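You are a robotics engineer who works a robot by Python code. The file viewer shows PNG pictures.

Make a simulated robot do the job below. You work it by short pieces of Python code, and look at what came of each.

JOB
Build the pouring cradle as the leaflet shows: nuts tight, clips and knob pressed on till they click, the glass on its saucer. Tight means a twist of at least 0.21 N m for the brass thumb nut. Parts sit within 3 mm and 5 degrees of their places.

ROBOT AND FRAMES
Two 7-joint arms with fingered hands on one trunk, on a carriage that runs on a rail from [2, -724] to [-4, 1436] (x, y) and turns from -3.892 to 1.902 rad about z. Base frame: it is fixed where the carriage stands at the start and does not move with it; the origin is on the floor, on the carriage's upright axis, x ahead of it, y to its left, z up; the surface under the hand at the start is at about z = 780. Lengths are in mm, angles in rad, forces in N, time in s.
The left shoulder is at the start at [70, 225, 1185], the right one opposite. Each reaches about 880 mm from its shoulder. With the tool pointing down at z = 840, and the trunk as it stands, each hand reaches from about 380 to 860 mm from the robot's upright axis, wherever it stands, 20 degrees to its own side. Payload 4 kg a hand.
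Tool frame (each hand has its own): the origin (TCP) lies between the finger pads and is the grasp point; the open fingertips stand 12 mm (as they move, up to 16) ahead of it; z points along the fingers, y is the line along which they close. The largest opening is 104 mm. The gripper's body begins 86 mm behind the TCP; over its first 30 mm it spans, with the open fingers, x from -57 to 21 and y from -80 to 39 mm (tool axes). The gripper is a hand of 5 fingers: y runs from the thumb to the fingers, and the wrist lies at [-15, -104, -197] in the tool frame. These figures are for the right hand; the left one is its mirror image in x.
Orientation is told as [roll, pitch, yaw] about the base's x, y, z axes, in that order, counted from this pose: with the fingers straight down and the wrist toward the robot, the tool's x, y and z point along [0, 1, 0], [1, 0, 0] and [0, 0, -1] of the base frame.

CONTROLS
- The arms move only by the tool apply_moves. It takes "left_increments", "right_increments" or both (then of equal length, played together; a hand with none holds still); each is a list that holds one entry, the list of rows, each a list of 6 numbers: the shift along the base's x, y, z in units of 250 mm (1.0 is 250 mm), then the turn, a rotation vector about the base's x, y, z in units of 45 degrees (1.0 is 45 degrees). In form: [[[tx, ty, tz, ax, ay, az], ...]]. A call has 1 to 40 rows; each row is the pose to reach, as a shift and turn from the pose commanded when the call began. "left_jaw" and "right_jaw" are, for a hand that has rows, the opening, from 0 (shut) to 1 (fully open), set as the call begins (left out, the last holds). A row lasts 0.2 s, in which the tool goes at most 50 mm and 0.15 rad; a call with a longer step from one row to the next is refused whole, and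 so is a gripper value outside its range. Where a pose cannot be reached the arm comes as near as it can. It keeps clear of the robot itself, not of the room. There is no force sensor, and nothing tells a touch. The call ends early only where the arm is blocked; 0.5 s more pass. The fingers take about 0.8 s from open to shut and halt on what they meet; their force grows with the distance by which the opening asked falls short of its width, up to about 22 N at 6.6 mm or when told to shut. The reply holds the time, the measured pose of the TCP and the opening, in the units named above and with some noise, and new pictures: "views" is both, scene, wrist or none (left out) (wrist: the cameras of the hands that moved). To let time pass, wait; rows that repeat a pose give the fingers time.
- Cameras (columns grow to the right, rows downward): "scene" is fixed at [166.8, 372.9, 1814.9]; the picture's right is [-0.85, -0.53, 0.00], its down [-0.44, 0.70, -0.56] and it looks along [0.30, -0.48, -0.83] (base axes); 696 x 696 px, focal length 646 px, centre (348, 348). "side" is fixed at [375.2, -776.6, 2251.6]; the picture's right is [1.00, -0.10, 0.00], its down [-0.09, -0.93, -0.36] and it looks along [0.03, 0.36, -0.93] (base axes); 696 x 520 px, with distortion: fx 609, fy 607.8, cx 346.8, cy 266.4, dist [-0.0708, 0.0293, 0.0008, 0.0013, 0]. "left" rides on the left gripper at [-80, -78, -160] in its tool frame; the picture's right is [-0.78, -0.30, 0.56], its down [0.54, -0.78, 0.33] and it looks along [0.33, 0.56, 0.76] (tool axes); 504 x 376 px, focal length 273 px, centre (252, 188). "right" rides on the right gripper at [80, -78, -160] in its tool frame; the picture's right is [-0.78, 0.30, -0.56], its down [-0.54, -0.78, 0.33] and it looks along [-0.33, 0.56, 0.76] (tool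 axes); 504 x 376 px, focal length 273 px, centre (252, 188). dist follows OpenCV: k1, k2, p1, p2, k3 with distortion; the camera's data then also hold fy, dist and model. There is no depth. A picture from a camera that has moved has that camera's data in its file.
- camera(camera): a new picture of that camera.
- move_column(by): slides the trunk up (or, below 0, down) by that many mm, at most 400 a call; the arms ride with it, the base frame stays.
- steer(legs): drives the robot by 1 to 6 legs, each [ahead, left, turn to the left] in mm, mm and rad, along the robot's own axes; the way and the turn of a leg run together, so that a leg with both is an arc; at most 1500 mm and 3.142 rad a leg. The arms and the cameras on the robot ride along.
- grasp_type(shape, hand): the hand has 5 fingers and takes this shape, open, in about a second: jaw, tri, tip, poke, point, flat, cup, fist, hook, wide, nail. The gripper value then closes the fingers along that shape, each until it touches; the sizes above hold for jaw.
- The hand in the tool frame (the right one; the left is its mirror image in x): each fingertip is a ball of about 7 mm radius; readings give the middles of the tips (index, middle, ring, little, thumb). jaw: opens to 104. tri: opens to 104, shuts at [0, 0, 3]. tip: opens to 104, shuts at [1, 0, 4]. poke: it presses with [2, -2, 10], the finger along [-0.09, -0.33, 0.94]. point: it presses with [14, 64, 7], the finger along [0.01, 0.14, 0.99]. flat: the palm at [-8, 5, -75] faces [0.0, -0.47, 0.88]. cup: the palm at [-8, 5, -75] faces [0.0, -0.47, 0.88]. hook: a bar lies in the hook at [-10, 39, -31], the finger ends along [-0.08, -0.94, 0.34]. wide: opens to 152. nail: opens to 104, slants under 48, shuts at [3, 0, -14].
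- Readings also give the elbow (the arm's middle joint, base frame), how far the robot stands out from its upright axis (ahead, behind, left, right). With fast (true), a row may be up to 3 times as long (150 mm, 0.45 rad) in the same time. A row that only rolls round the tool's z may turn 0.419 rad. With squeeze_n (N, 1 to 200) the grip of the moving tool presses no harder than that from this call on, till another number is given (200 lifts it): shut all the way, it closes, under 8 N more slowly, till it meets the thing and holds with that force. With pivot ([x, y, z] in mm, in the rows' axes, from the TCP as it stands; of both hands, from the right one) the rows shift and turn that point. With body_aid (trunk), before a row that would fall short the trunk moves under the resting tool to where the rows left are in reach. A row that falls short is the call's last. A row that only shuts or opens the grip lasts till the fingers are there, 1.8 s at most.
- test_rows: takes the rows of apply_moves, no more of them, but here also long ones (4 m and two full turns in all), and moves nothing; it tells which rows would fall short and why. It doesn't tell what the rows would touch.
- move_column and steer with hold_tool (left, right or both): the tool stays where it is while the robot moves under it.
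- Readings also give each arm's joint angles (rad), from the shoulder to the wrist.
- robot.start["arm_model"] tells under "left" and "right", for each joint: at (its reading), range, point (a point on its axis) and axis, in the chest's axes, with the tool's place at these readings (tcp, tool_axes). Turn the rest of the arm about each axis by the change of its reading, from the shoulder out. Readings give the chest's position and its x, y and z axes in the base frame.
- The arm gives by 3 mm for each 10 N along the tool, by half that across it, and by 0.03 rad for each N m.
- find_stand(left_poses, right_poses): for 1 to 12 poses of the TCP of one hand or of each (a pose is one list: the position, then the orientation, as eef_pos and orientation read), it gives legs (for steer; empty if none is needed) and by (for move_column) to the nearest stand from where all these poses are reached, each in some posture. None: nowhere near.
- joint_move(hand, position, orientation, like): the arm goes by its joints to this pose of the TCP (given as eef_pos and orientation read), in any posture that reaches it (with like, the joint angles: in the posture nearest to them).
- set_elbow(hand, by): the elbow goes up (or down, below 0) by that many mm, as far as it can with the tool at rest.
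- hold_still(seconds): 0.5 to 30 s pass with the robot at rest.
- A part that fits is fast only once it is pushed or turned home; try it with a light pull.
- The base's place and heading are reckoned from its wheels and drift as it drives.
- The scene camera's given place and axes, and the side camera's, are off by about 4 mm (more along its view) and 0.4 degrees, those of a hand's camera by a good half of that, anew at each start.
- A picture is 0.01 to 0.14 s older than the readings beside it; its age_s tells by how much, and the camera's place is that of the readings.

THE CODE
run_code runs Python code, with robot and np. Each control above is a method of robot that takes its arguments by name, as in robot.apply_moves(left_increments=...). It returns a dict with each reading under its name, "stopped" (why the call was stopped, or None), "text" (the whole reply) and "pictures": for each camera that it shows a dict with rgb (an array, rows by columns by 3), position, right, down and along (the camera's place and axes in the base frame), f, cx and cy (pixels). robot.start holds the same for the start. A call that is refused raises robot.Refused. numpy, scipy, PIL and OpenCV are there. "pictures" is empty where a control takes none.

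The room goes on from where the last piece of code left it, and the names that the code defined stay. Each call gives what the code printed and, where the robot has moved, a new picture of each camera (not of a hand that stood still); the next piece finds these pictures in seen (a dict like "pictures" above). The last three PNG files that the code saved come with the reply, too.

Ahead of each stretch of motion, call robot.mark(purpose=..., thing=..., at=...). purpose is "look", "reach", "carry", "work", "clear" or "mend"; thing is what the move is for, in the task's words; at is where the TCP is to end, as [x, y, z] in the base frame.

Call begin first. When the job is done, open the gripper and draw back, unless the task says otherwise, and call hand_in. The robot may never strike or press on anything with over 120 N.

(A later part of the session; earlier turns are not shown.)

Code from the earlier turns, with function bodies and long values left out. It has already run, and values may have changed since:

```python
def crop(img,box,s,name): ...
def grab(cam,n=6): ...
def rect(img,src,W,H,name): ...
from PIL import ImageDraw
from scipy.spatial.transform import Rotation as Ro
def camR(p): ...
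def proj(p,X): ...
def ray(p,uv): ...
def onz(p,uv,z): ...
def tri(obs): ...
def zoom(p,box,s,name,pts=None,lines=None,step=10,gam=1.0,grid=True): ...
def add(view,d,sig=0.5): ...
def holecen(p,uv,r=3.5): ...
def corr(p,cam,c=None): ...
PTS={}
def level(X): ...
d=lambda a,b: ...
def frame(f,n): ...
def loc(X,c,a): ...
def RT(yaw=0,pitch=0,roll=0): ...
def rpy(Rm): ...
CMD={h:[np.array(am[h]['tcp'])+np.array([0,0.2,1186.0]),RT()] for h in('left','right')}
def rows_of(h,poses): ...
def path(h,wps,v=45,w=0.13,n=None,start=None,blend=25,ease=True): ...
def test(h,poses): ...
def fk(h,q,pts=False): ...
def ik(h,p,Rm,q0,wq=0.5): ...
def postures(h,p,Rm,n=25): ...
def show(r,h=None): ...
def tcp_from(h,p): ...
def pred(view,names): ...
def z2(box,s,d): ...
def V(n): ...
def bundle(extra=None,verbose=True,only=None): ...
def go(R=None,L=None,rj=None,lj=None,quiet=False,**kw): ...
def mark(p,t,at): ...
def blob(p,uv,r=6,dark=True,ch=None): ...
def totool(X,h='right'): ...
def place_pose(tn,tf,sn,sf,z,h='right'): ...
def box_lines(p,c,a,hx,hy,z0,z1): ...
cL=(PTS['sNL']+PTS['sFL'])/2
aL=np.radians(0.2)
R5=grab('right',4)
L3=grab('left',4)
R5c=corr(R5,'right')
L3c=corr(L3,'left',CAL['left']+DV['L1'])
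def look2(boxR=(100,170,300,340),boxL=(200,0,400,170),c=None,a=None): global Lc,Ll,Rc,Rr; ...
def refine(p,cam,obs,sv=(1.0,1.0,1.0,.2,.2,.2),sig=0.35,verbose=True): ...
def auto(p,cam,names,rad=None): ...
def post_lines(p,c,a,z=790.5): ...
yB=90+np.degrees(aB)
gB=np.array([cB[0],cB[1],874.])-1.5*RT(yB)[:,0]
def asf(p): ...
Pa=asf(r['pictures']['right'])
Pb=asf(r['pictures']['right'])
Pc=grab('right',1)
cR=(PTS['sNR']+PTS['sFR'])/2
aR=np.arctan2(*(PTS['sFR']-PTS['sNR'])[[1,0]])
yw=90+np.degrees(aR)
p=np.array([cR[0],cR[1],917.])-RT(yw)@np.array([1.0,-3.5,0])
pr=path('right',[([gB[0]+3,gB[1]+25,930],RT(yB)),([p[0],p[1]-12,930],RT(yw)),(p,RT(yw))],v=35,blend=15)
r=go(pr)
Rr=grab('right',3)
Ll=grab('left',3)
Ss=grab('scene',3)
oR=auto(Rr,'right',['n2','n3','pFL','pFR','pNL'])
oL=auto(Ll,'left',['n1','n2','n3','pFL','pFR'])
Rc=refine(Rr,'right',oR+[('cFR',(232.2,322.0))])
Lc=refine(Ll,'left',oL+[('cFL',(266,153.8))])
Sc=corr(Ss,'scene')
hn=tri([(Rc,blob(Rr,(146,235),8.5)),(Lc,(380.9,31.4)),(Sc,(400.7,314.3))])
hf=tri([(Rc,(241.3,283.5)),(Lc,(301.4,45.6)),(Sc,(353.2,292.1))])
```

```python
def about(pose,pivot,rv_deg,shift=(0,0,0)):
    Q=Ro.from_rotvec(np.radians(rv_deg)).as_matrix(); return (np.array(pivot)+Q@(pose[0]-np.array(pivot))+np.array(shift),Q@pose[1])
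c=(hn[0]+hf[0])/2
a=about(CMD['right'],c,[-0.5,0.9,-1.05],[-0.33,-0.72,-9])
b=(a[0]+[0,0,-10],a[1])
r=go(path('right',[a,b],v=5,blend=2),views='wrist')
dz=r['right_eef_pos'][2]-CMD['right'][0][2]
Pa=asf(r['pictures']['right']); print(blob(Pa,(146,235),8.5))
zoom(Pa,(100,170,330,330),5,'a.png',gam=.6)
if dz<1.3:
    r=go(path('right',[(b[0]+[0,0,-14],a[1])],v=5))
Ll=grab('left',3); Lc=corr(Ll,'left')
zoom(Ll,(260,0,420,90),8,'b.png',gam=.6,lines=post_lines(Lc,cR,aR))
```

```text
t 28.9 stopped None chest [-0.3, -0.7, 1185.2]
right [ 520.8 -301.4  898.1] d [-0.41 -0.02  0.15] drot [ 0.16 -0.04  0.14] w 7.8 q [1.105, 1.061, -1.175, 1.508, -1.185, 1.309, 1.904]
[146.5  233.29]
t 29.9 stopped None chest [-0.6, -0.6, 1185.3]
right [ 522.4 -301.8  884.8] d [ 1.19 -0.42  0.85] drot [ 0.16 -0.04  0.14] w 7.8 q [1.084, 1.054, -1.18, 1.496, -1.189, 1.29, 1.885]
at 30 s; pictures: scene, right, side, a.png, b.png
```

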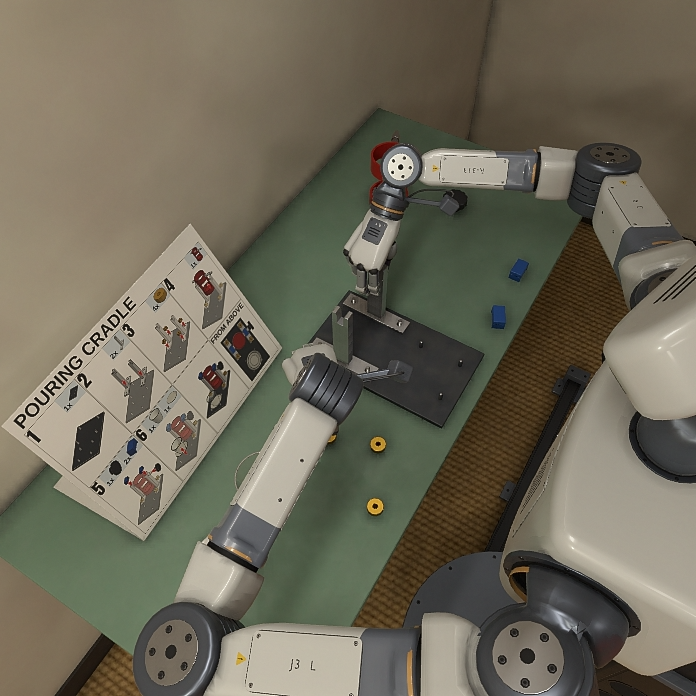

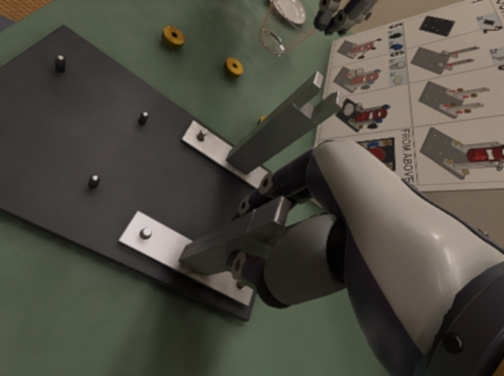

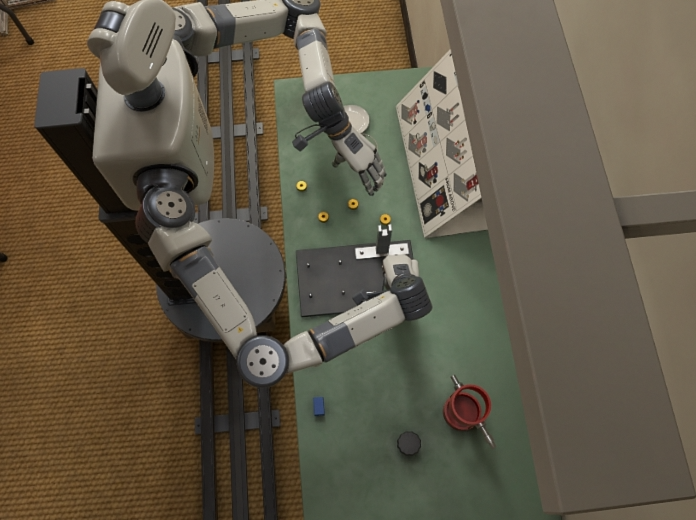

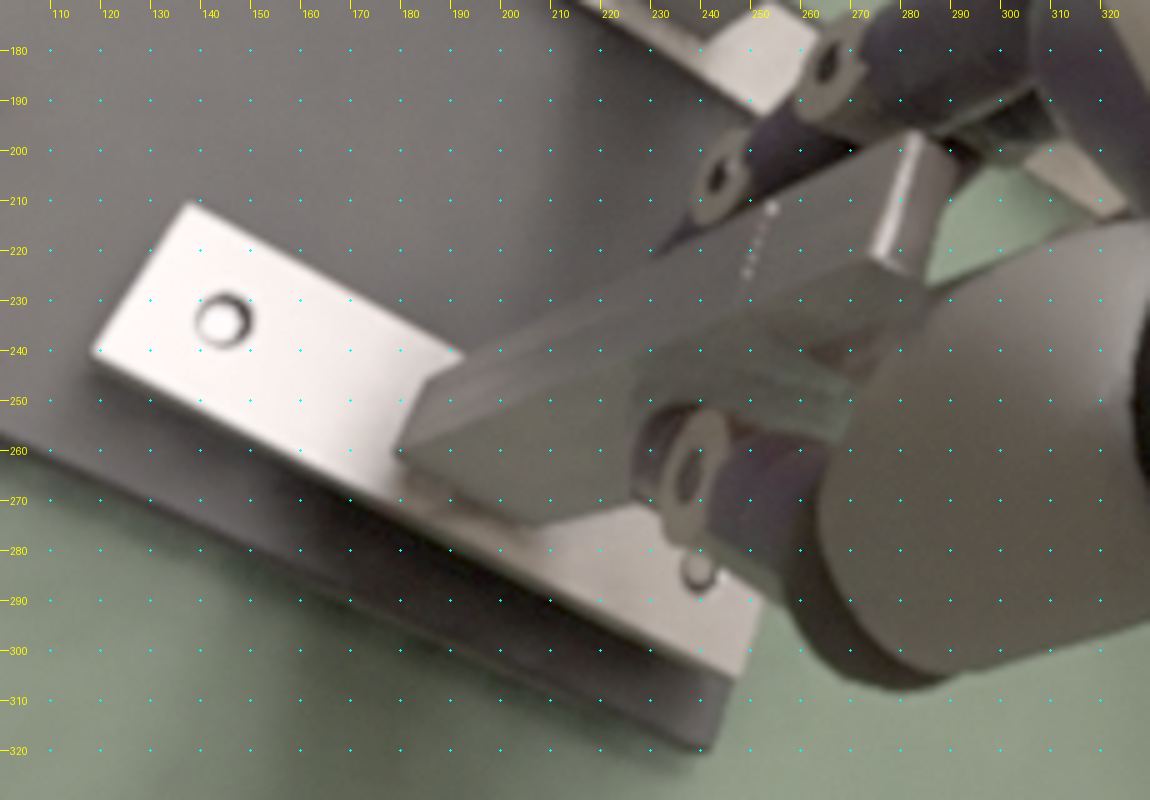

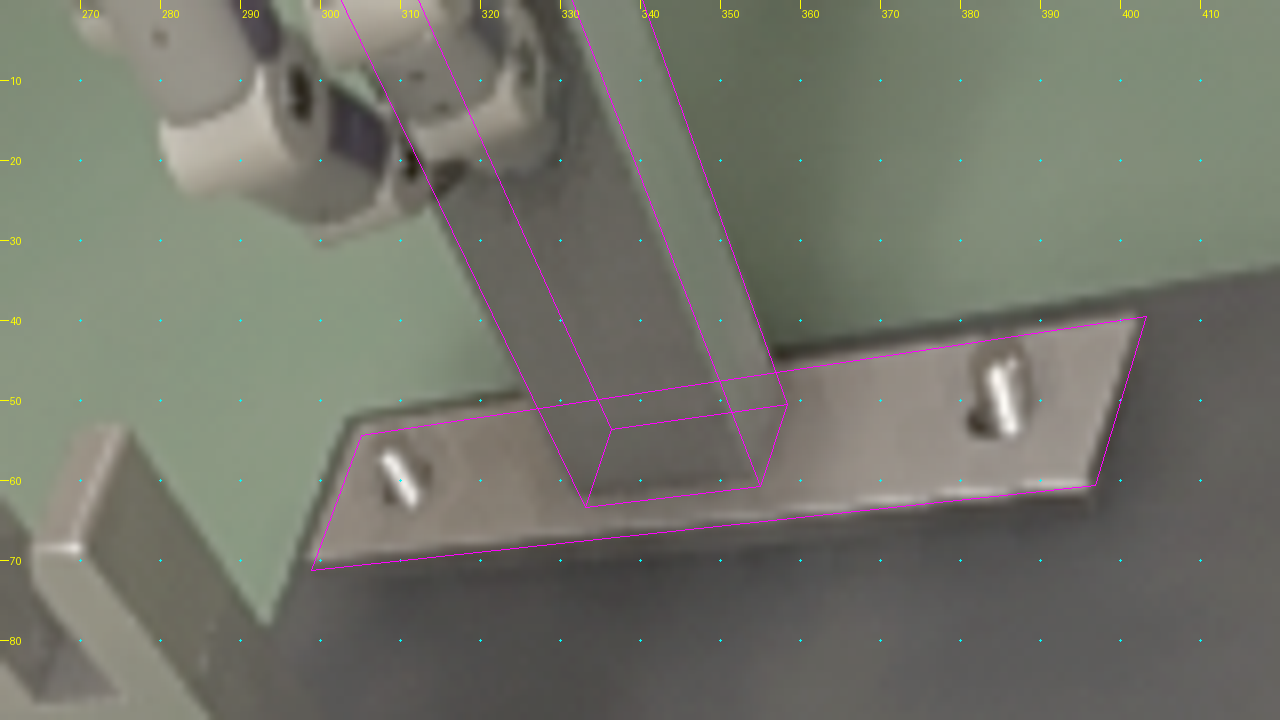

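```python
pT,RTt=tcp_from('right',R5)
def tl(X): return RTt.T@(X-pT)
for n,a,b in [('iDIP',(252,182),(262.3,103.5)),('iPIP',(273,162),(246,89.5)),('tIP',(230.5,292.5),(279,23.5)),('ringDIP',(311.5,213),(229,47.5))]:
    X,e=tri([(R5c,a),(L3c,b)]); print(n,tl(X),e)
zoom(L3,(100,0,330,150),6,'a.png',gam=.7)
zoom(R5,(200,120,504,376),4,'b.png',gam=.6,step=20)
zoom(Rr,(200,0,400,140),6,'c.png',gam=.6,step=20)
```

```text
iDIP [15.54 38.29 -9.26] [array([1.4, 0. ]), array([1.2, 0.1])]
iPIP [ 17.85  42.45 -35.02] [array([ 1.1, -0. ]), array([0.9, 0.1])]
tIP [  6.14 -40.61 -16.15] [array([1.7, 0. ]), array([ 1., -0.])]
ringDIP [ -7.09  11.33 -50.18] [array([-3.5,  0.1]), array([-2.5, -0.6])]
at 30 s; pictures: a.png, b.png, c.png
```

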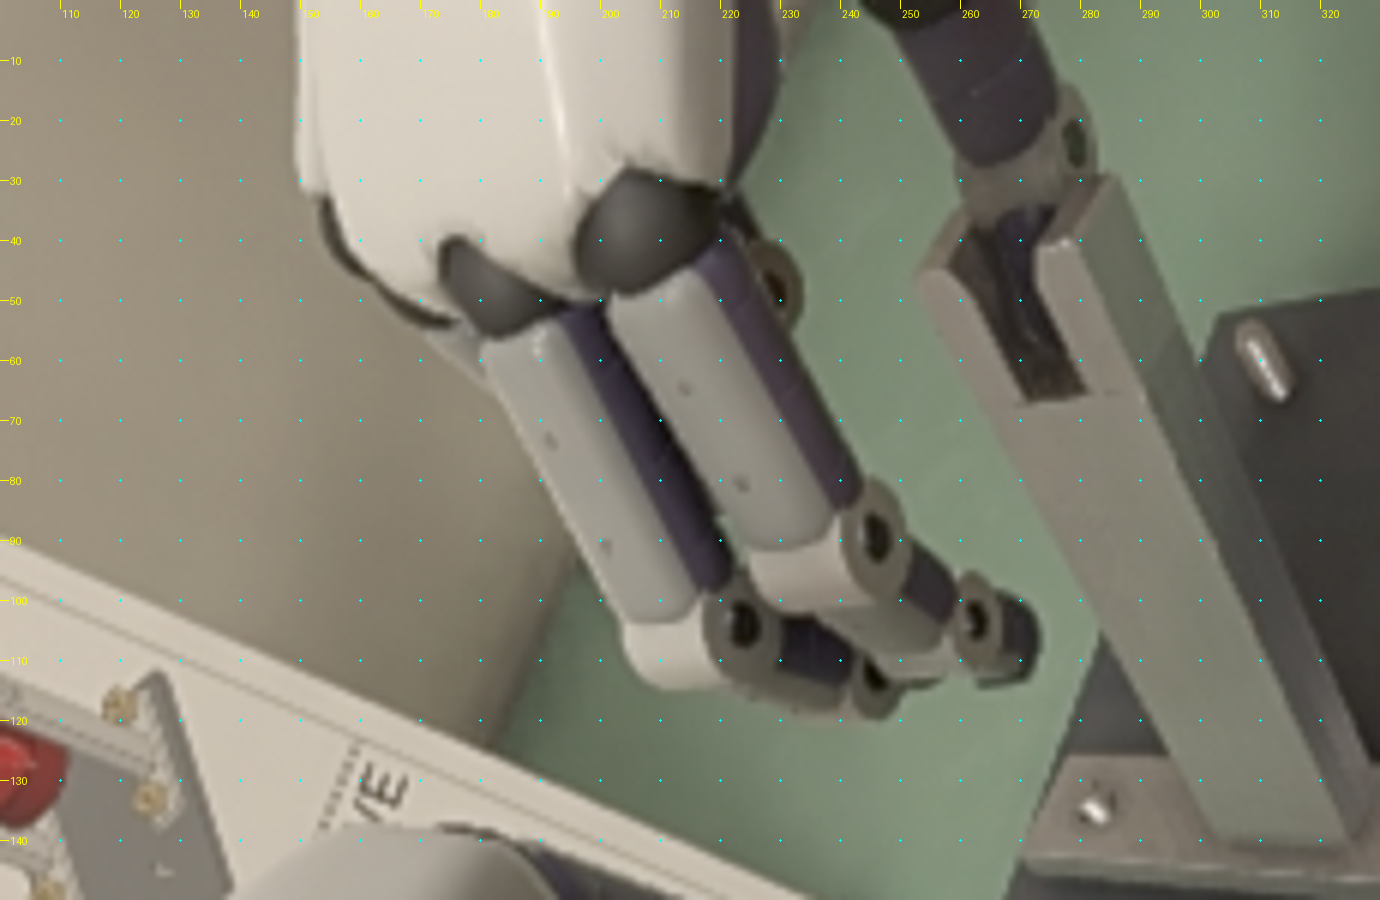

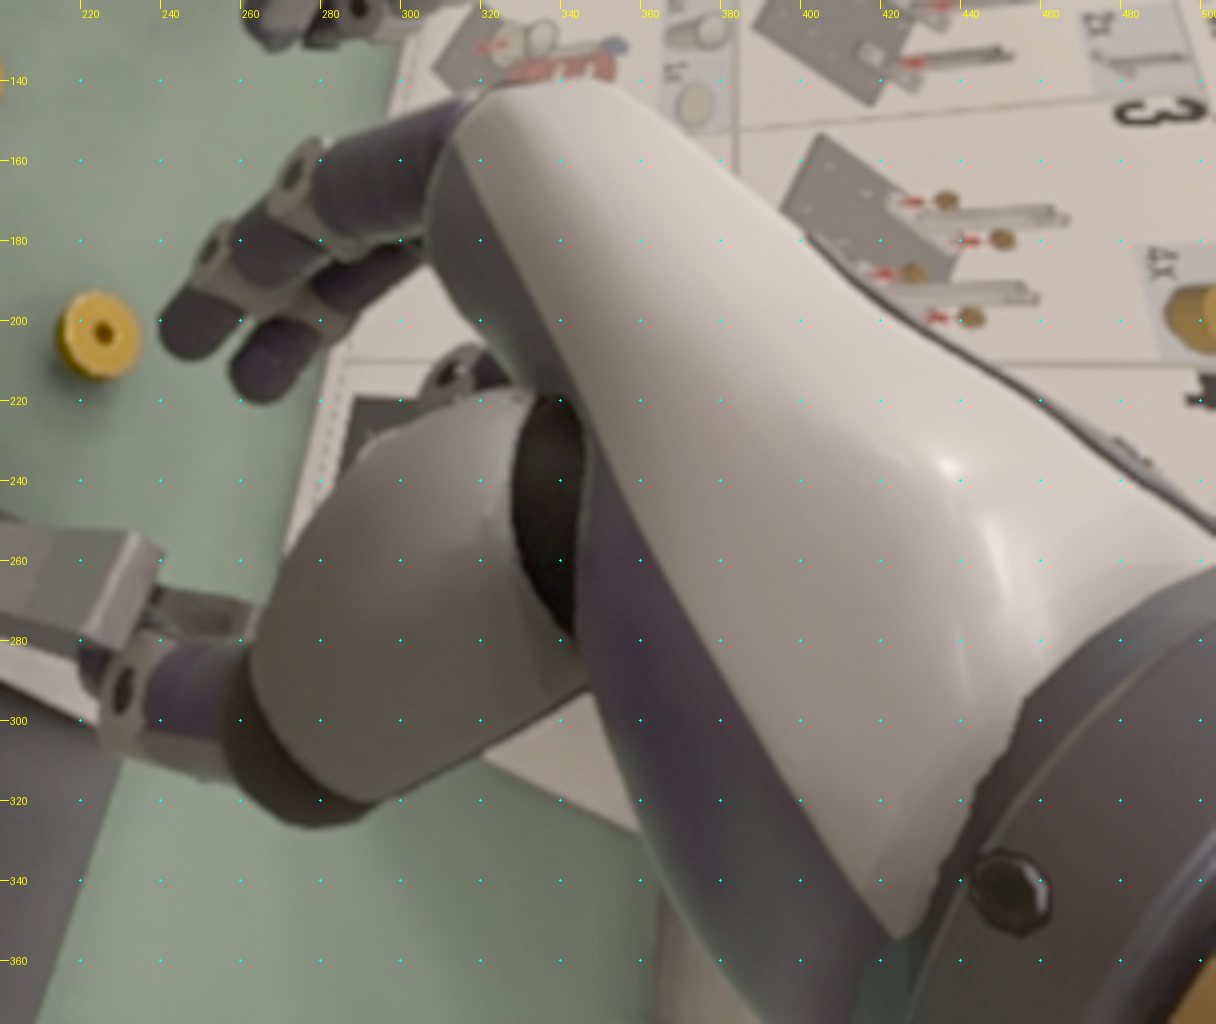

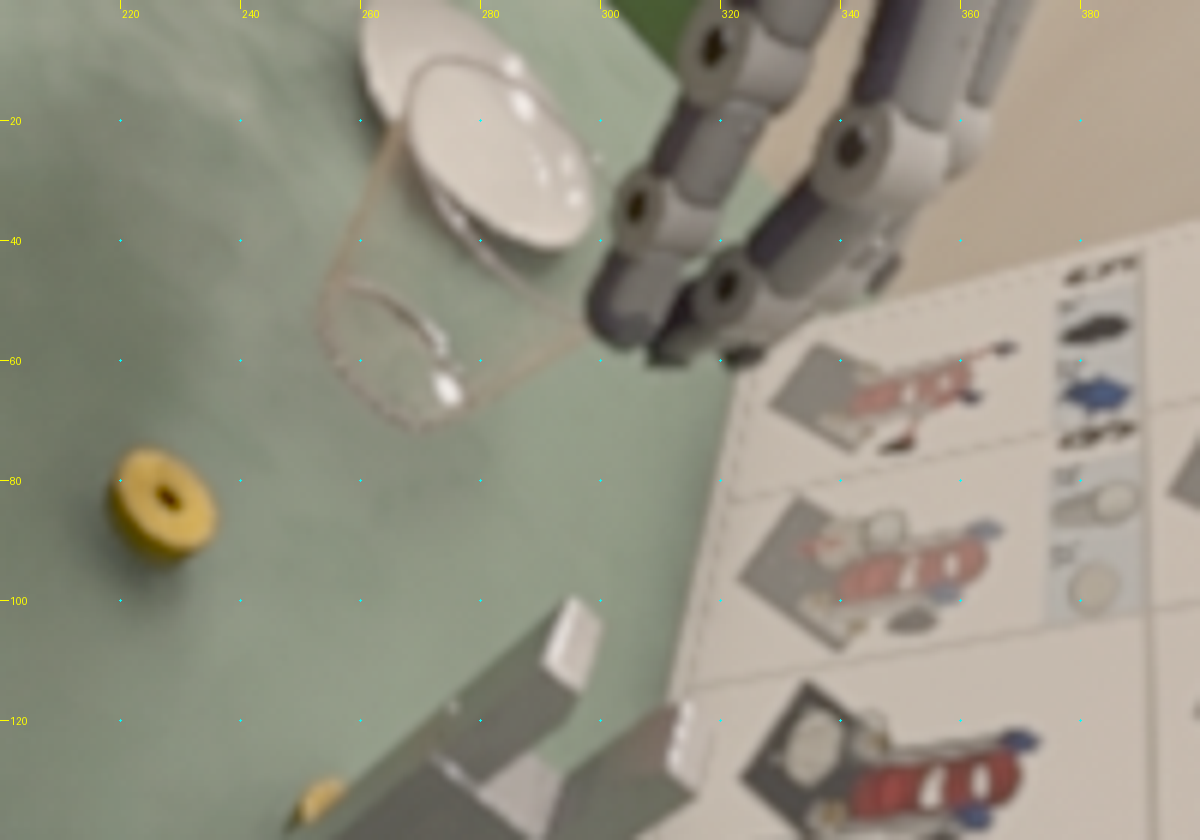

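```python
p0=CMD['right'][0].copy()
tgt=np.array([515,-312,985.])
mark('clear','second post',tgt)
r=go([CMD['right']]*2,rj=0.4,quiet=True)
r=go(path('right',[(p0+[0,-1,75],CMD['right'][1]),(tgt,RT(90))],v=30,blend=10))
mark('reach','first thumb nut',[PTS['n2'][0],PTS['n2'][1],790])
r=robot.grasp_type(shape='tip',hand='left'); show(r,'left'); print(r['left_fingertips'])
Rr=grab('right',3); Ll=grab('left',3); Ss=grab('scene',3); Dd=grab('side',3)
Rc=corr(Rr,'right'); Lc=corr(Ll,'left')
zoom(Rr,(200,0,400,160),6,'a.png',gam=.6,step=20)
zoom(Ll,(100,0,504,376),3,'b.png',gam=.6,step=20,lines=post_lines(Lc,cR,aR)+post_lines(Lc,cL,aL))
zoom(Dd,(290,100,410,220),8,'c.png',gam=.8)
```

```text
t 33.3 stopped None chest [-0.5, -0.4, 1185.2]
right [ 515.7 -312.   986.1] d [0.7 0.  1.1] drot [ 0.11 -0.11  0.13] w 41.6 q [1.229, 1.11, -1.107, 1.555, -1.131, 1.459, 1.981]
t 34.2 stopped None chest [-0.6, -0.5, 1185.2]
left [460.1 -34.9 933.6] d [ 0.1 -0.9 -1.4] drot [-0.08  0.08  0.02] w 103.2 q [1.196, 0.478, -1.344, 2.058, 0.864, -1.279, 0.754]
[[-1.7, 58.2, 2.7], [9.3, -3.1, -45.5], [24.3, -7.1, -52.1], [37.7, -8.7, -56.3], [0.5, -59.7, 1.3]]
at 34 s; pictures: scene, right, side, a.png, b.png, c.png
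```

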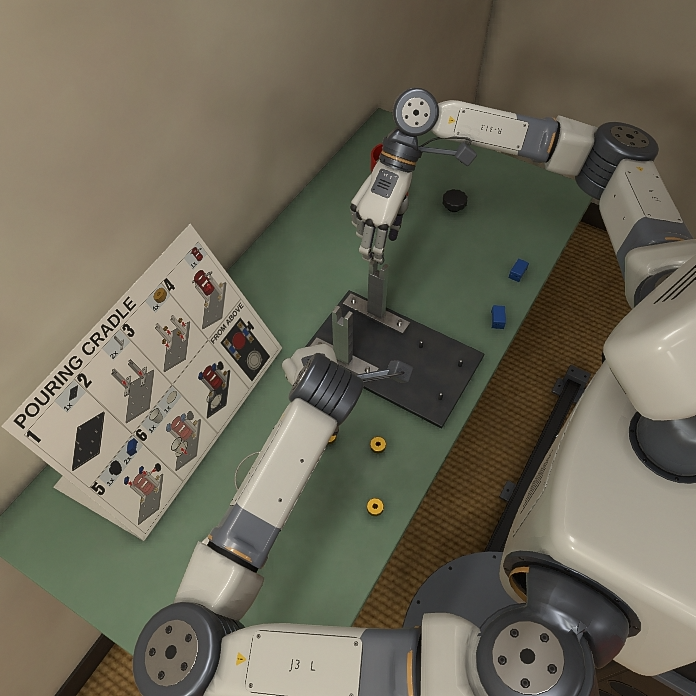

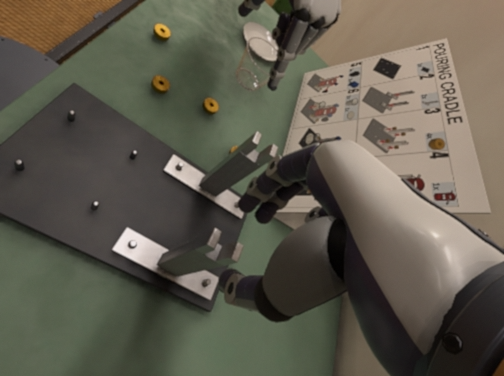

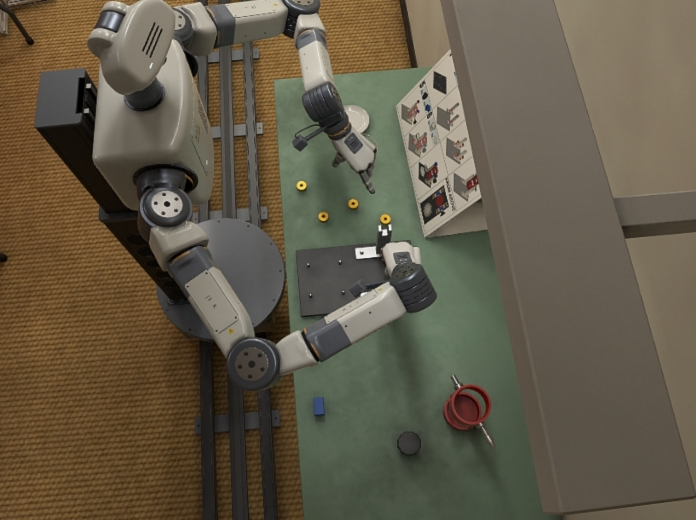

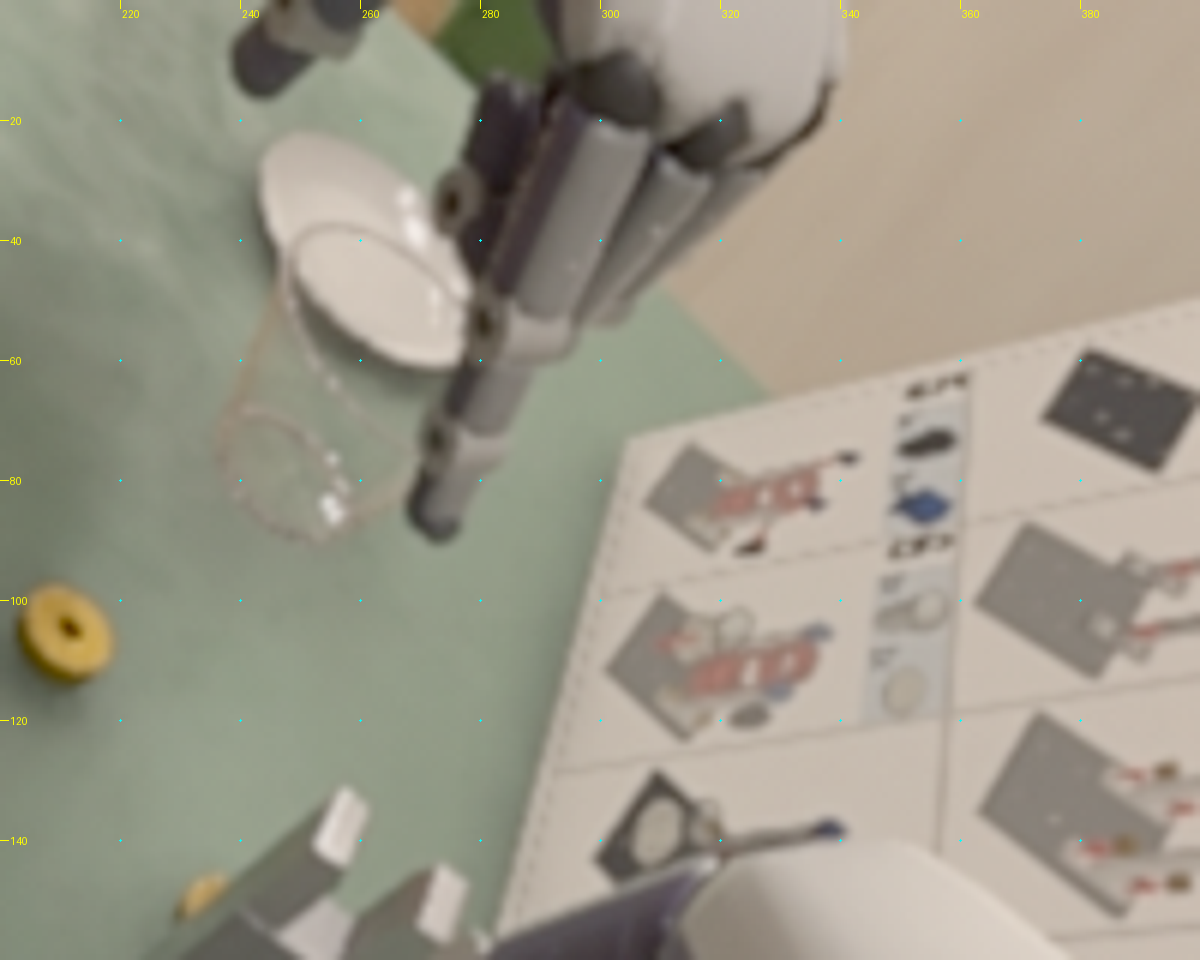

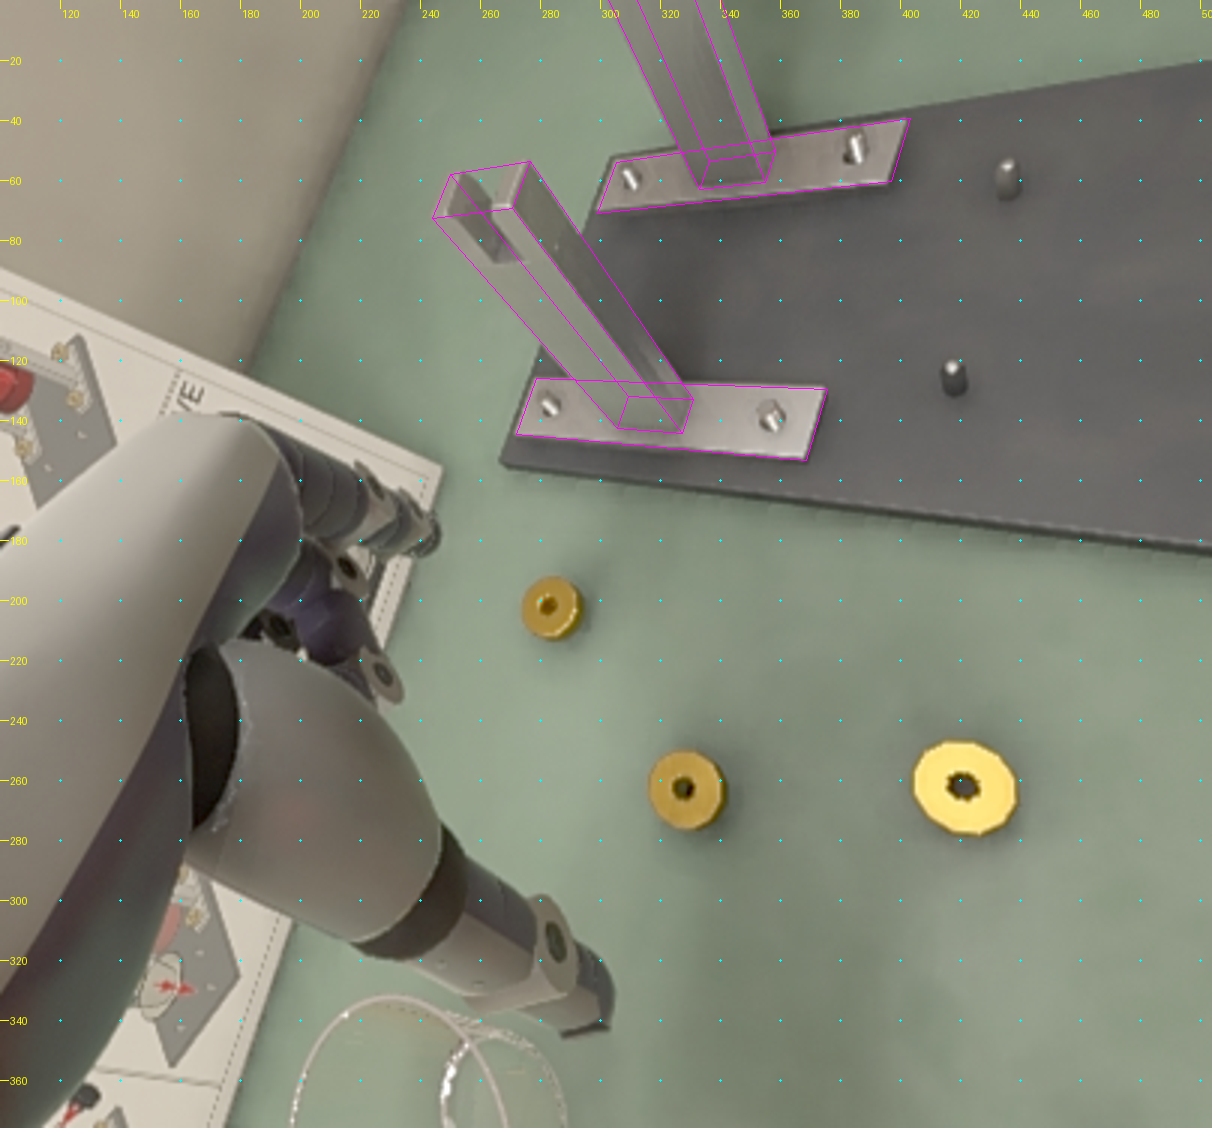

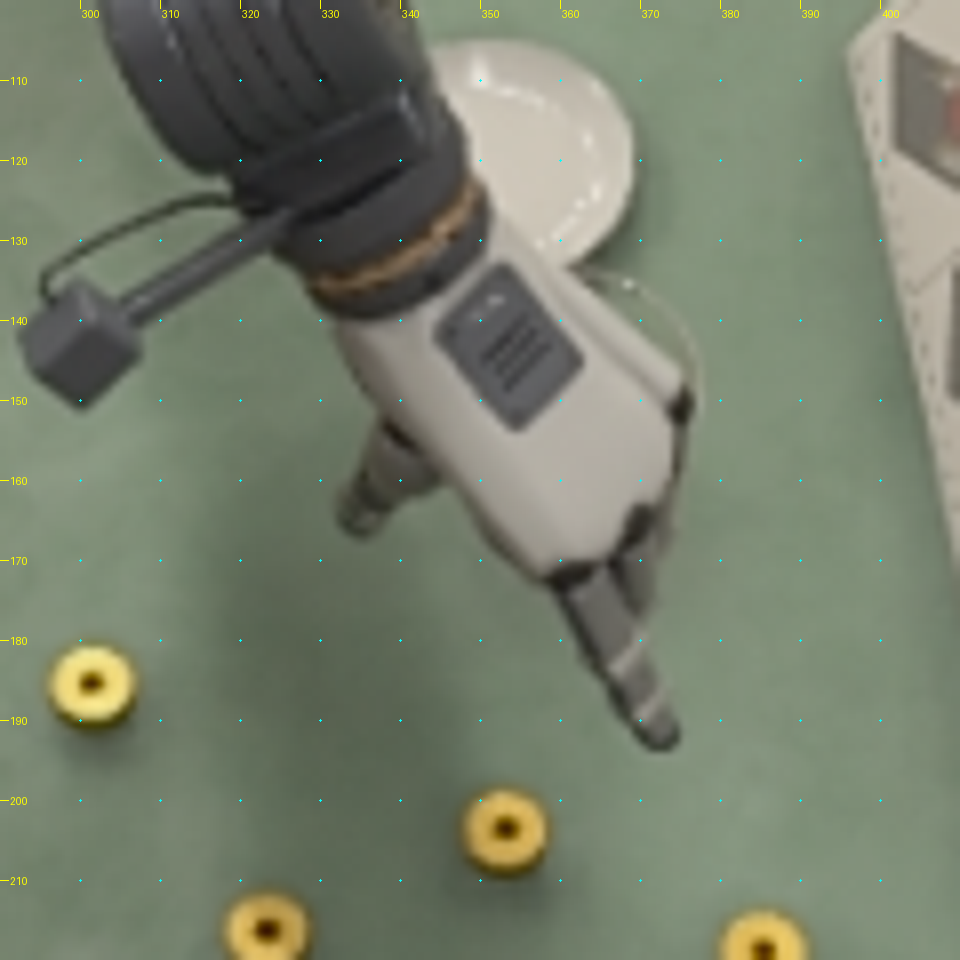

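```python
def hand_caps(h,w,shape='tip'):
    ty=w/2+7.5; C=[]
    def ch(pts):
        for (a,ra),(b,rb) in zip(pts[:-1],pts[1:]): C.append((np.array(a,float),np.array(b,float),ra,rb))
    ix=1.5 if shape=='tip' else (9 if shape=='tri' else 6)
    def fing(mx,my,tx): ch([((mx,my,-80),12),((0.55*mx+0.45*tx,28+0.45*ty,-35-0.0*ty),10),((0.2*mx+0.8*tx,11+0.83*ty,-10),8.5),((tx,ty,3),7.5)])
    fing(11,22,ix)
    if shape=='tip': ch([((-10,25,-80),12),((-10,28,-32),10),((-9,6,-29),8.5),((-9,-3,-45),7.5)])
    else: fing(-10,25,-9)
    if shape=='jaw': fing(-29,20,-27); ch([((-47,10,-85),11),((-45,18+0.4*ty,-52),9),((-43,ty,-16),7.5)])
    else:
        ch([((-29,20,-82),12),((-27,24,-37),10),((-25,3,-36),8.5),((-24,-7,-52),7.5)])
        ch([((-47,10,-85),11),((-42,17,-47),9),((-39,1,-42),8),((-38,-9,-56),7)])
    ch([((2,-35,-92),19),((0,-26-0.5*ty,-50),14),((0,-ty-10+0.1*max(0,ty-30),-16),10),((0,-ty,2),8)])
    for m,wx in(((11,22,-80),3),((-10,25,-80),-9),((-29,20,-82),-21),((-47,10,-85),-33)): ch([(m,13),((wx,-48,-124),18)])
    ch([((-15,-66,-146),33),((-15,-85,-172),36),((-15,-104,-197),45)])
    ch([((15,-85,-172),7),((84,-85,-170),7)]); ch([((84,-85,-170),20),((84,-85,-170.1),20)])
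    S_=[]
    for a,b,ra,rb in C:
        n=max(2,int(np.linalg.norm(b-a)/4))
        for s in np.linspace(0,1,n): S_.append([*(a+(b-a)*s),ra+(rb-ra)*s])
    S_=np.array(S_)
    if h=='left': S_[:,0]*=-1
    return S_
def overlay(p,pc,box,s,name,h,pose,w,shape):
    im=zoom(p,box,s,None,gam=.7,grid=False); d=ImageDraw.Draw(im); S_=hand_caps(h,w,shape)[::3]
    X=pose[0]+S_[:,:3]@pose[1].T; uv=proj(pc,X); dep=(X-pc['position'])@pc['along']
    for (u,v),z,r_ in zip(uv,dep,S_[:,3]):
        if z<20: continue
        rr=r_*pc['f']/z*s; x=(u-box[0])*s;y=(v-box[1])*s; d.ellipse([x-rr,y-rr,x+rr,y+rr],outline=(255,0,255))
    im.save(name)
overlay(Rr,Rc,(200,0,400,120),6,'a.png','left',CMD['left'],103,'tip')
overlay(Dd,corr(Dd,'side'),(280,80,400,200),7,'b.png','left',CMD['left'],103,'tip')
overlay(Ss,corr(Ss,'scene'),(330,80,490,275),6,'c.png','right',CMD['right'],41,'tri')
```

```text
at 34 s; pictures: a.png, b.png, c.png
```

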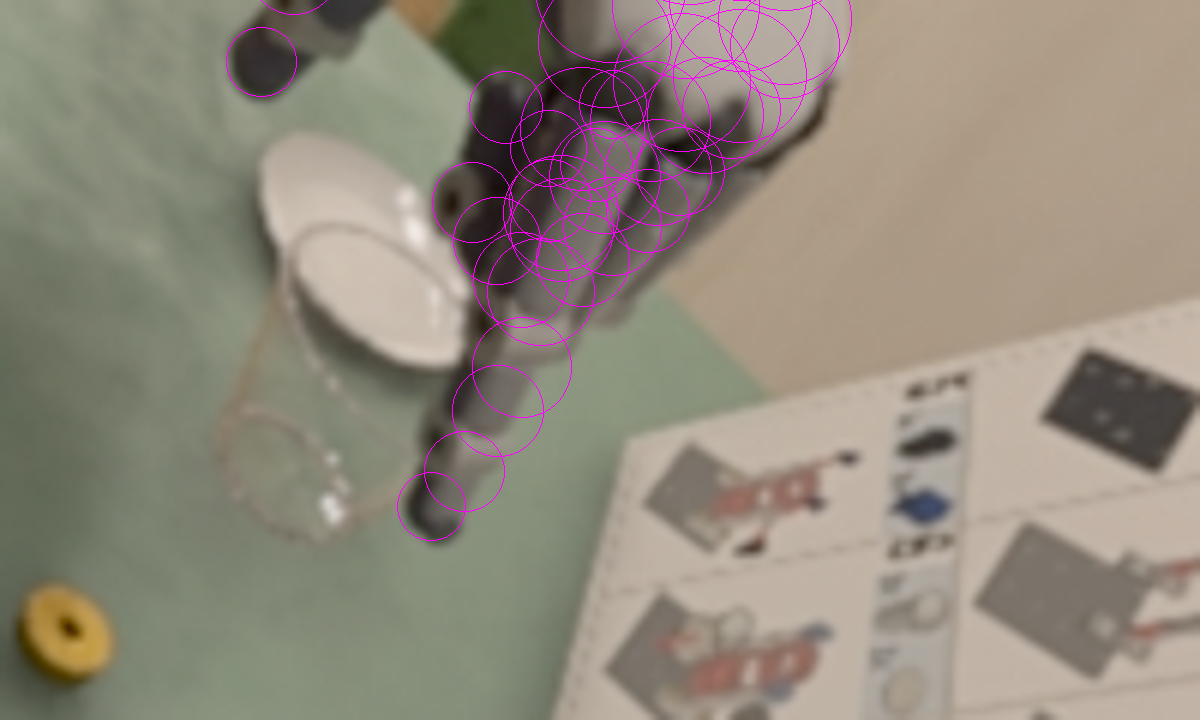

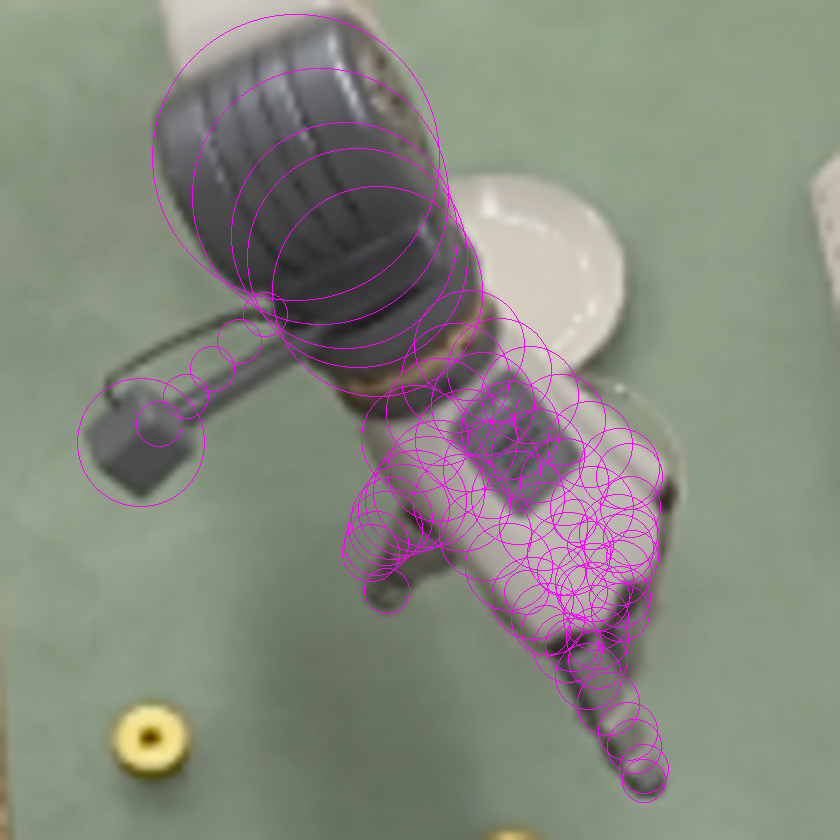

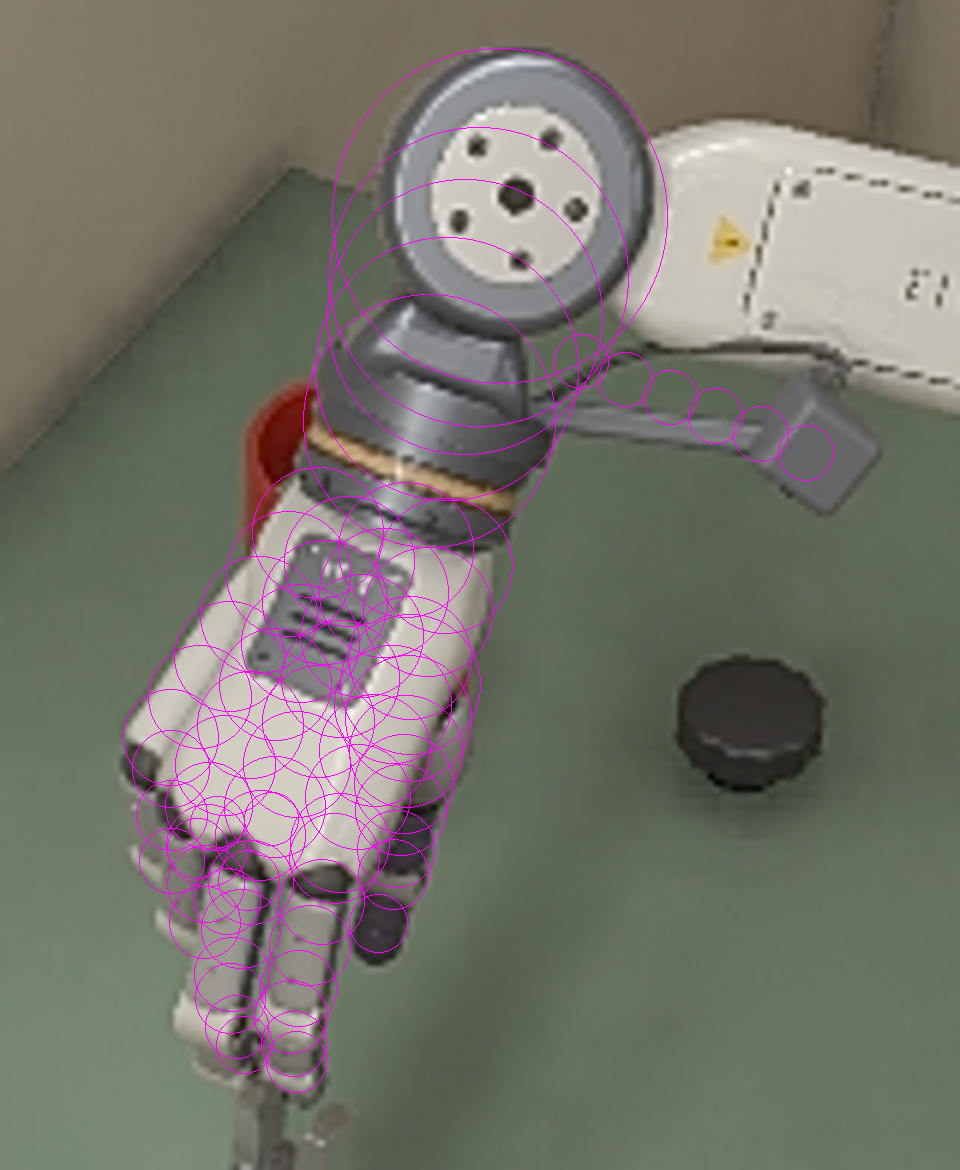

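```python
def hand_caps(h,w,shape='tip'):
    ty=w/2+7.5; C=[]
    def ch(pts):
        for (a,ra),(b,rb) in zip(pts[:-1],pts[1:]): C.append((np.array(a,float),np.array(b,float),ra,rb))
    ix=1.5 if shape=='tip' else (9 if shape=='tri' else 6)
    def fing(mx,my,tx): ch([((mx,my,-79),12),((0.55*mx+0.45*tx,32+0.35*ty,-35),10),((0.2*mx+0.8*tx,14+0.77*ty,-10),8.5),((tx,ty,3),7.5)])
    fing(11,27,ix)
    if shape=='tip': ch([((-10,30,-78),12),((-10,33,-29),10),((-9,6,-29),8.5),((-9,-3,-45),7.5)])
    else: fing(-10,30,-9)
    if shape=='jaw': fing(-29,25,-27); ch([((-47,14,-84),11),((-45,22+0.4*ty,-52),9),((-43,ty,-16),7.5)])
    else:
        ch([((-29,25,-80),12),((-28,29,-34),10),((-25,3,-35),8.5),((-24,-7,-52),7.5)])
        ch([((-47,14,-84),11),((-44,22,-45),9),((-39,1,-42),8),((-38,-9,-56),7)])
    ch([((2,-35,-92),19),((0,-26-0.45*ty,-50),14),((0,-ty-10+0.25*max(0,ty-30),-16),10),((0,-ty,2),8)])
    for m,wx in(((11,27,-79),3),((-10,30,-78),-9),((-29,25,-80),-21),((-47,14,-84),-33)): ch([(m,13),((wx,-48,-124),18)])
    ch([((-15,-64,-143),33),((-15,-85,-172),36),((-15,-104,-197),47)])
    ch([((15,-76,-160),7),((84,-85,-170),7)]); ch([((84,-85,-170),21),((84,-85,-170.1),21)])
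    S_=[]
    for a,b,ra,rb in C:
        n=max(2,int(np.linalg.norm(b-a)/4))
        for s in np.linspace(0,1,n): S_.append([*(a+(b-a)*s),ra+(rb-ra)*s])
    S_=np.array(S_)
    if h=='left': S_[:,0]*=-1
    return S_
def sd_box(X,c,hx,hy,z0,z1):
    q=np.abs(X-np.array([c[0],c[1],(z0+z1)/2]))-np.array([hx,hy,(z1-z0)/2]); return np.linalg.norm(np.maximum(q,0),axis=1)+np.minimum(q.max(1),0)
def sd_cyl(X,c,r_,z0,z1):
    q=np.c_[np.hypot(X[:,0]-c[0],X[:,1]-c[1])-r_,np.abs(X[:,2]-(z0+z1)/2)-(z1-z0)/2]; return np.linalg.norm(np.maximum(q,0),axis=1)+np.minimum(q.max(1),0)
def sd_leaf(X):
    a=np.array([637,-147,779.]); b=np.array([615,272,779.]); t=np.array([790,-141,1043.])
    e1=(b-a)/np.linalg.norm(b-a); e2=t-a; e2-=e1*(e2@e1); L2=np.linalg.norm(e2); e2/=L2; n=np.cross(e1,e2)
    Y=X-a; q=np.c_[np.abs(Y@e1-210)-210,np.abs(Y@e2-L2/2)-L2/2,np.abs(Y@n)-1]; return np.linalg.norm(np.maximum(q,0),axis=1)
OBST={'postL':lambda X:sd_box(X,cL,15.7,8.2,790,941),'postR':lambda X:sd_box(X,cR,15.7,8.2,790,941),'leaf':sd_leaf,
 'glass':lambda X:sd_cyl(X,(494,98),42,779,865),'floor':lambda X:X[:,2]-779,'plate':lambda X:sd_box(X,(449,-243),150,90,779,790.5)}
for k in('pFL','pFR','pNL','pNR'): OBST[k]=(lambda k:lambda X:sd_cyl(X,PTS[k],5,790,807))(k)
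def clear(h,pose,w,shape='tip',skip=(),detail=False):
    S_=hand_caps(h,w,shape); X=pose[0]+S_[:,:3]@pose[1].T
    d={k:(f(X)-S_[:,3]) for k,f in OBST.items() if k not in skip}
    k=min(d,key=lambda k:d[k].min())
    if detail: return {k:round(v.min(),1) for k,v in d.items()}
    return round(d[k].min(),1),k,S_[d[k].argmin(),:3].round().tolist()
PINCH={'right':np.array([0.5,0,3.0]),'left':np.array([-0.5,0,3.0])}
def nutpose(h,c,yaw,lean):
    # lean>0: upper hand leans to the index/camera side
    s=1 if h=='right' else -1
    Rm=RT(yaw)@Ro.from_euler('y',-s*lean,degrees=True).as_matrix()
    return np.array(c,float)-Rm@PINCH[h],Rm
p,Rm=nutpose('left',[467,-181,806],-90,35); print(p+Rm@np.array([15,-104,-197]))
for h,st,leans,yaws in [('left','sNL',(25,35,45),range(-160,-10,10)),('right','sFR',(0,-12,-22),range(20,170,10)),('right','sFL',(-12,),range(20,170,10))]:
    for ln in leans:
        print(h,st,ln,[(y,)+clear(h,nutpose(h,[*PTS[st][:2],807],y,ln),36,skip=('plate',))[:2] for y in yaws])
```

```text
[364.98 -77.   978.72]
left sNL 25 [(-160, np.float64(1.5), 'postL'), (-150, np.float64(6.4), 'postL'), (-140, np.float64(10.6), 'postL'), (-130, np.float64(14.8), 'postL'), (-120, np.float64(14.4), 'postL'), (-110, np.float64(12.9), 'postL'), (-100, np.float64(11.9), 'postL'), (-90, np.float64(9.8), 'postL'), (-80, np.float64(6.6), 'postL'), (-70, np.float64(2.5), 'postL'), (-60, np.float64(-0.9), 'postL'), (-50, np.float64(-2.1), 'postL'), (-40, np.float64(-2.4), 'postL'), (-30, np.float64(-3.9), 'postL'), (-20, np.float64(-4.4), 'postL')]
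left sNL 35 [(-160, np.float64(2.8), 'postL'), (-150, np.float64(7.0), 'postL'), (-140, np.float64(10.8), 'postL'), (-130, np.float64(14.1), 'pFL'), (-120, np.float64(16.3), 'pFL'), (-110, np.float64(19.9), 'floor'), (-100, np.float64(19.9), 'floor'), (-90, np.float64(19.9), 'floor'), (-80, np.float64(17.4), 'postL'), (-70, np.float64(13.6), 'postL'), (-60, np.float64(9.8), 'postL'), (-50, np.float64(6.7), 'postL'), (-40, np.float64(4.8), 'postL'), (-30, np.float64(1.2), 'postL'), (-20, np.float64(-1.6), 'postL')]
left sNL 45 [(-160, np.float64(3.6), 'postL'), (-150, np.float64(7.2), 'postL'), (-140, np.float64(11.0), 'postL'), (-130, np.float64(10.6), 'pFL'), (-120, np.float64(11.6), 'pFL'), (-110, np.float64(14.5), 'pFL'), (-100, np.float64(19.3), 'pFL'), (-90, np.float64(19.8), 'floor'), (-80, np.float64(19.8), 'floor'), (-70, np.float64(19.8), 'floor'), (-60, np.float64(19.8), 'floor'), (-50, np.float64(16.2), 'postL'), (-40, np.float64(11.9), 'postL'), (-30, np.float64(8.1), 'postL'), (-20, np.float64(3.5), 'postL')]
right sFR 0 [(20, np.float64(-16.2), 'postR'), (30, np.float64(-9.8), 'postR'), (40, np.float64(-4.0), 'postR'), (50, np.float64(1.4), 'postR'), (60, np.float64(6.1), 'postR'), (70, np.float64(9.8), 'postR'), (80, np.float64(12.6), 'postR'), (90, np.float64(13.7), 'postR'), (100, np.float64(11.5), 'postR'), (110, np.float64(8.3), 'postR'), (120, np.float64(4.1), 'postR'), (130, np.float64(-0.5), 'postR'), (140, np.float64(-3.9), 'postR'), (150, np.float64(-7.7), 'postR'), (160, np.float64(-12.2), 'postR')]
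right sFR -12 [(20, np.float64(-0.7), 'postR'), (30, np.float64(5.3), 'postR'), (40, np.float64(10.9), 'postR'), (50, np.float64(15.7), 'postR'), (60, np.float64(20.2), 'postR'), (70, np.float64(20.7), 'floor'), (80, np.float64(20.7), 'floor'), (90, np.float64(20.7), 'floor'), (100, np.float64(20.7), 'floor'), (110, np.float64(20.7), 'floor'), (120, np.float64(19.0), 'postR'), (130, np.float64(14.1), 'postR'), (140, np.float64(8.6), 'postR'), (150, np.float64(2.7), 'postR'), (160, np.float64(-3.6), 'postR')]
right sFR -22 [(20, np.float64(1.9), 'postR'), (30, np.float64(7.1), 'postR'), (40, np.float64(11.6), 'postR'), (50, np.float64(15.9), 'postR'), (60, np.float64(20.3), 'postR'), (70, np.float64(20.7), 'floor'), (80, np.float64(20.7), 'floor'), (90, np.float64(20.7), 'floor'), (100, np.float64(20.7), 'floor'), (110, np.float64(20.7), 'floor'), (120, np.float64(19.1), 'postR'), (130, np.float64(14.7), 'postR'), (140, np.float64(10.2), 'postR'), (150, np.float64(5.0), 'postR'), (160, np.float64(-0.7), 'postR')]
right sFL -12 [(20, np.float64(-0.9), 'postL'), (30, np.float64(5.2), 'postL'), (40, np.float64(3.2), 'postR'), (50, np.float64(7.1), 'postR'), (60, np.float64(17.1), 'postR'), (70, np.float64(20.7), 'floor'), (80, np.float64(20.7), 'floor'), (90, np.float64(20.7), 'floor'), (100, np.float64(20.7), 'floor'), (110, np.float64(20.7), 'floor'), (120, np.float64(19.0), 'postL'), (130, np.float64(14.1), 'postL'), (140, np.float64(8.6), 'postL'), (150, np.float64(2.7), 'postL'), (160, np.float64(-3.6), 'postL')]
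at 34 s; pictures: none, as the robot has not moved
```

```python
LN=42
n=PTS['n2']; g=nutpose('left',[n[0],n[1],788],-35,LN)
pre=(g[0]+[0,0,35],g[1])
pl=path('left',[pre,g],v=30,w=.13,blend=10)
print(len(pl),test('left',pl),[clear('left',q,50)[:2] for q in pl])
st=nutpose('left',[*PTS['sNL'][:2],822],-35,LN)
pl2=pl+path('left',[(g[0]+[0,0,45],g[1]),st],start=g)+[nutpose('left',[*PTS['sNL'][:2],808],y,LN) for y in range(-42,-151,-7)]
print(len(pl2),test('left',pl2))
```

```text
9 every row is in reach
left fingertips at the last pose, as now bent (base frame): [[507.0, -68.0, 787.0], [443.0, -54.0, 829.0], [444.0, -45.0, 845.0], [446.0, -40.0, 857.0], [411.0, -1.0, 788.0]] [(np.float64(95.0), 'glass'), (np.float64(87.7), 'glass'), (np.float64(80.6), 'glass'), (np.float64(77.1), 'glass'), (np.float64(69.4), 'floor'), (np.float64(50.8), 'floor'), (np.float64(30.1), 'floor'), (np.float64(8.1), 'floor'), (np.float64(0.8), 'floor')]
32 left hand would fall short: row 16 (row 16: the arm would meet the robot's body; short by 10.0 mm and 0.0 rad; another posture of the arm reaches the last pose; with body_aid the robot looks for a place from which the rows are in reach)
left fingertips at the last pose, as now bent (base frame): [[418.0, -212.0, 807.0], [456.0, -158.0, 849.0], [463.0, -162.0, 865.0], [468.0, -166.0, 877.0], [516.0, -149.0, 808.0]]
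at 34 s; pictures: scene, side
```

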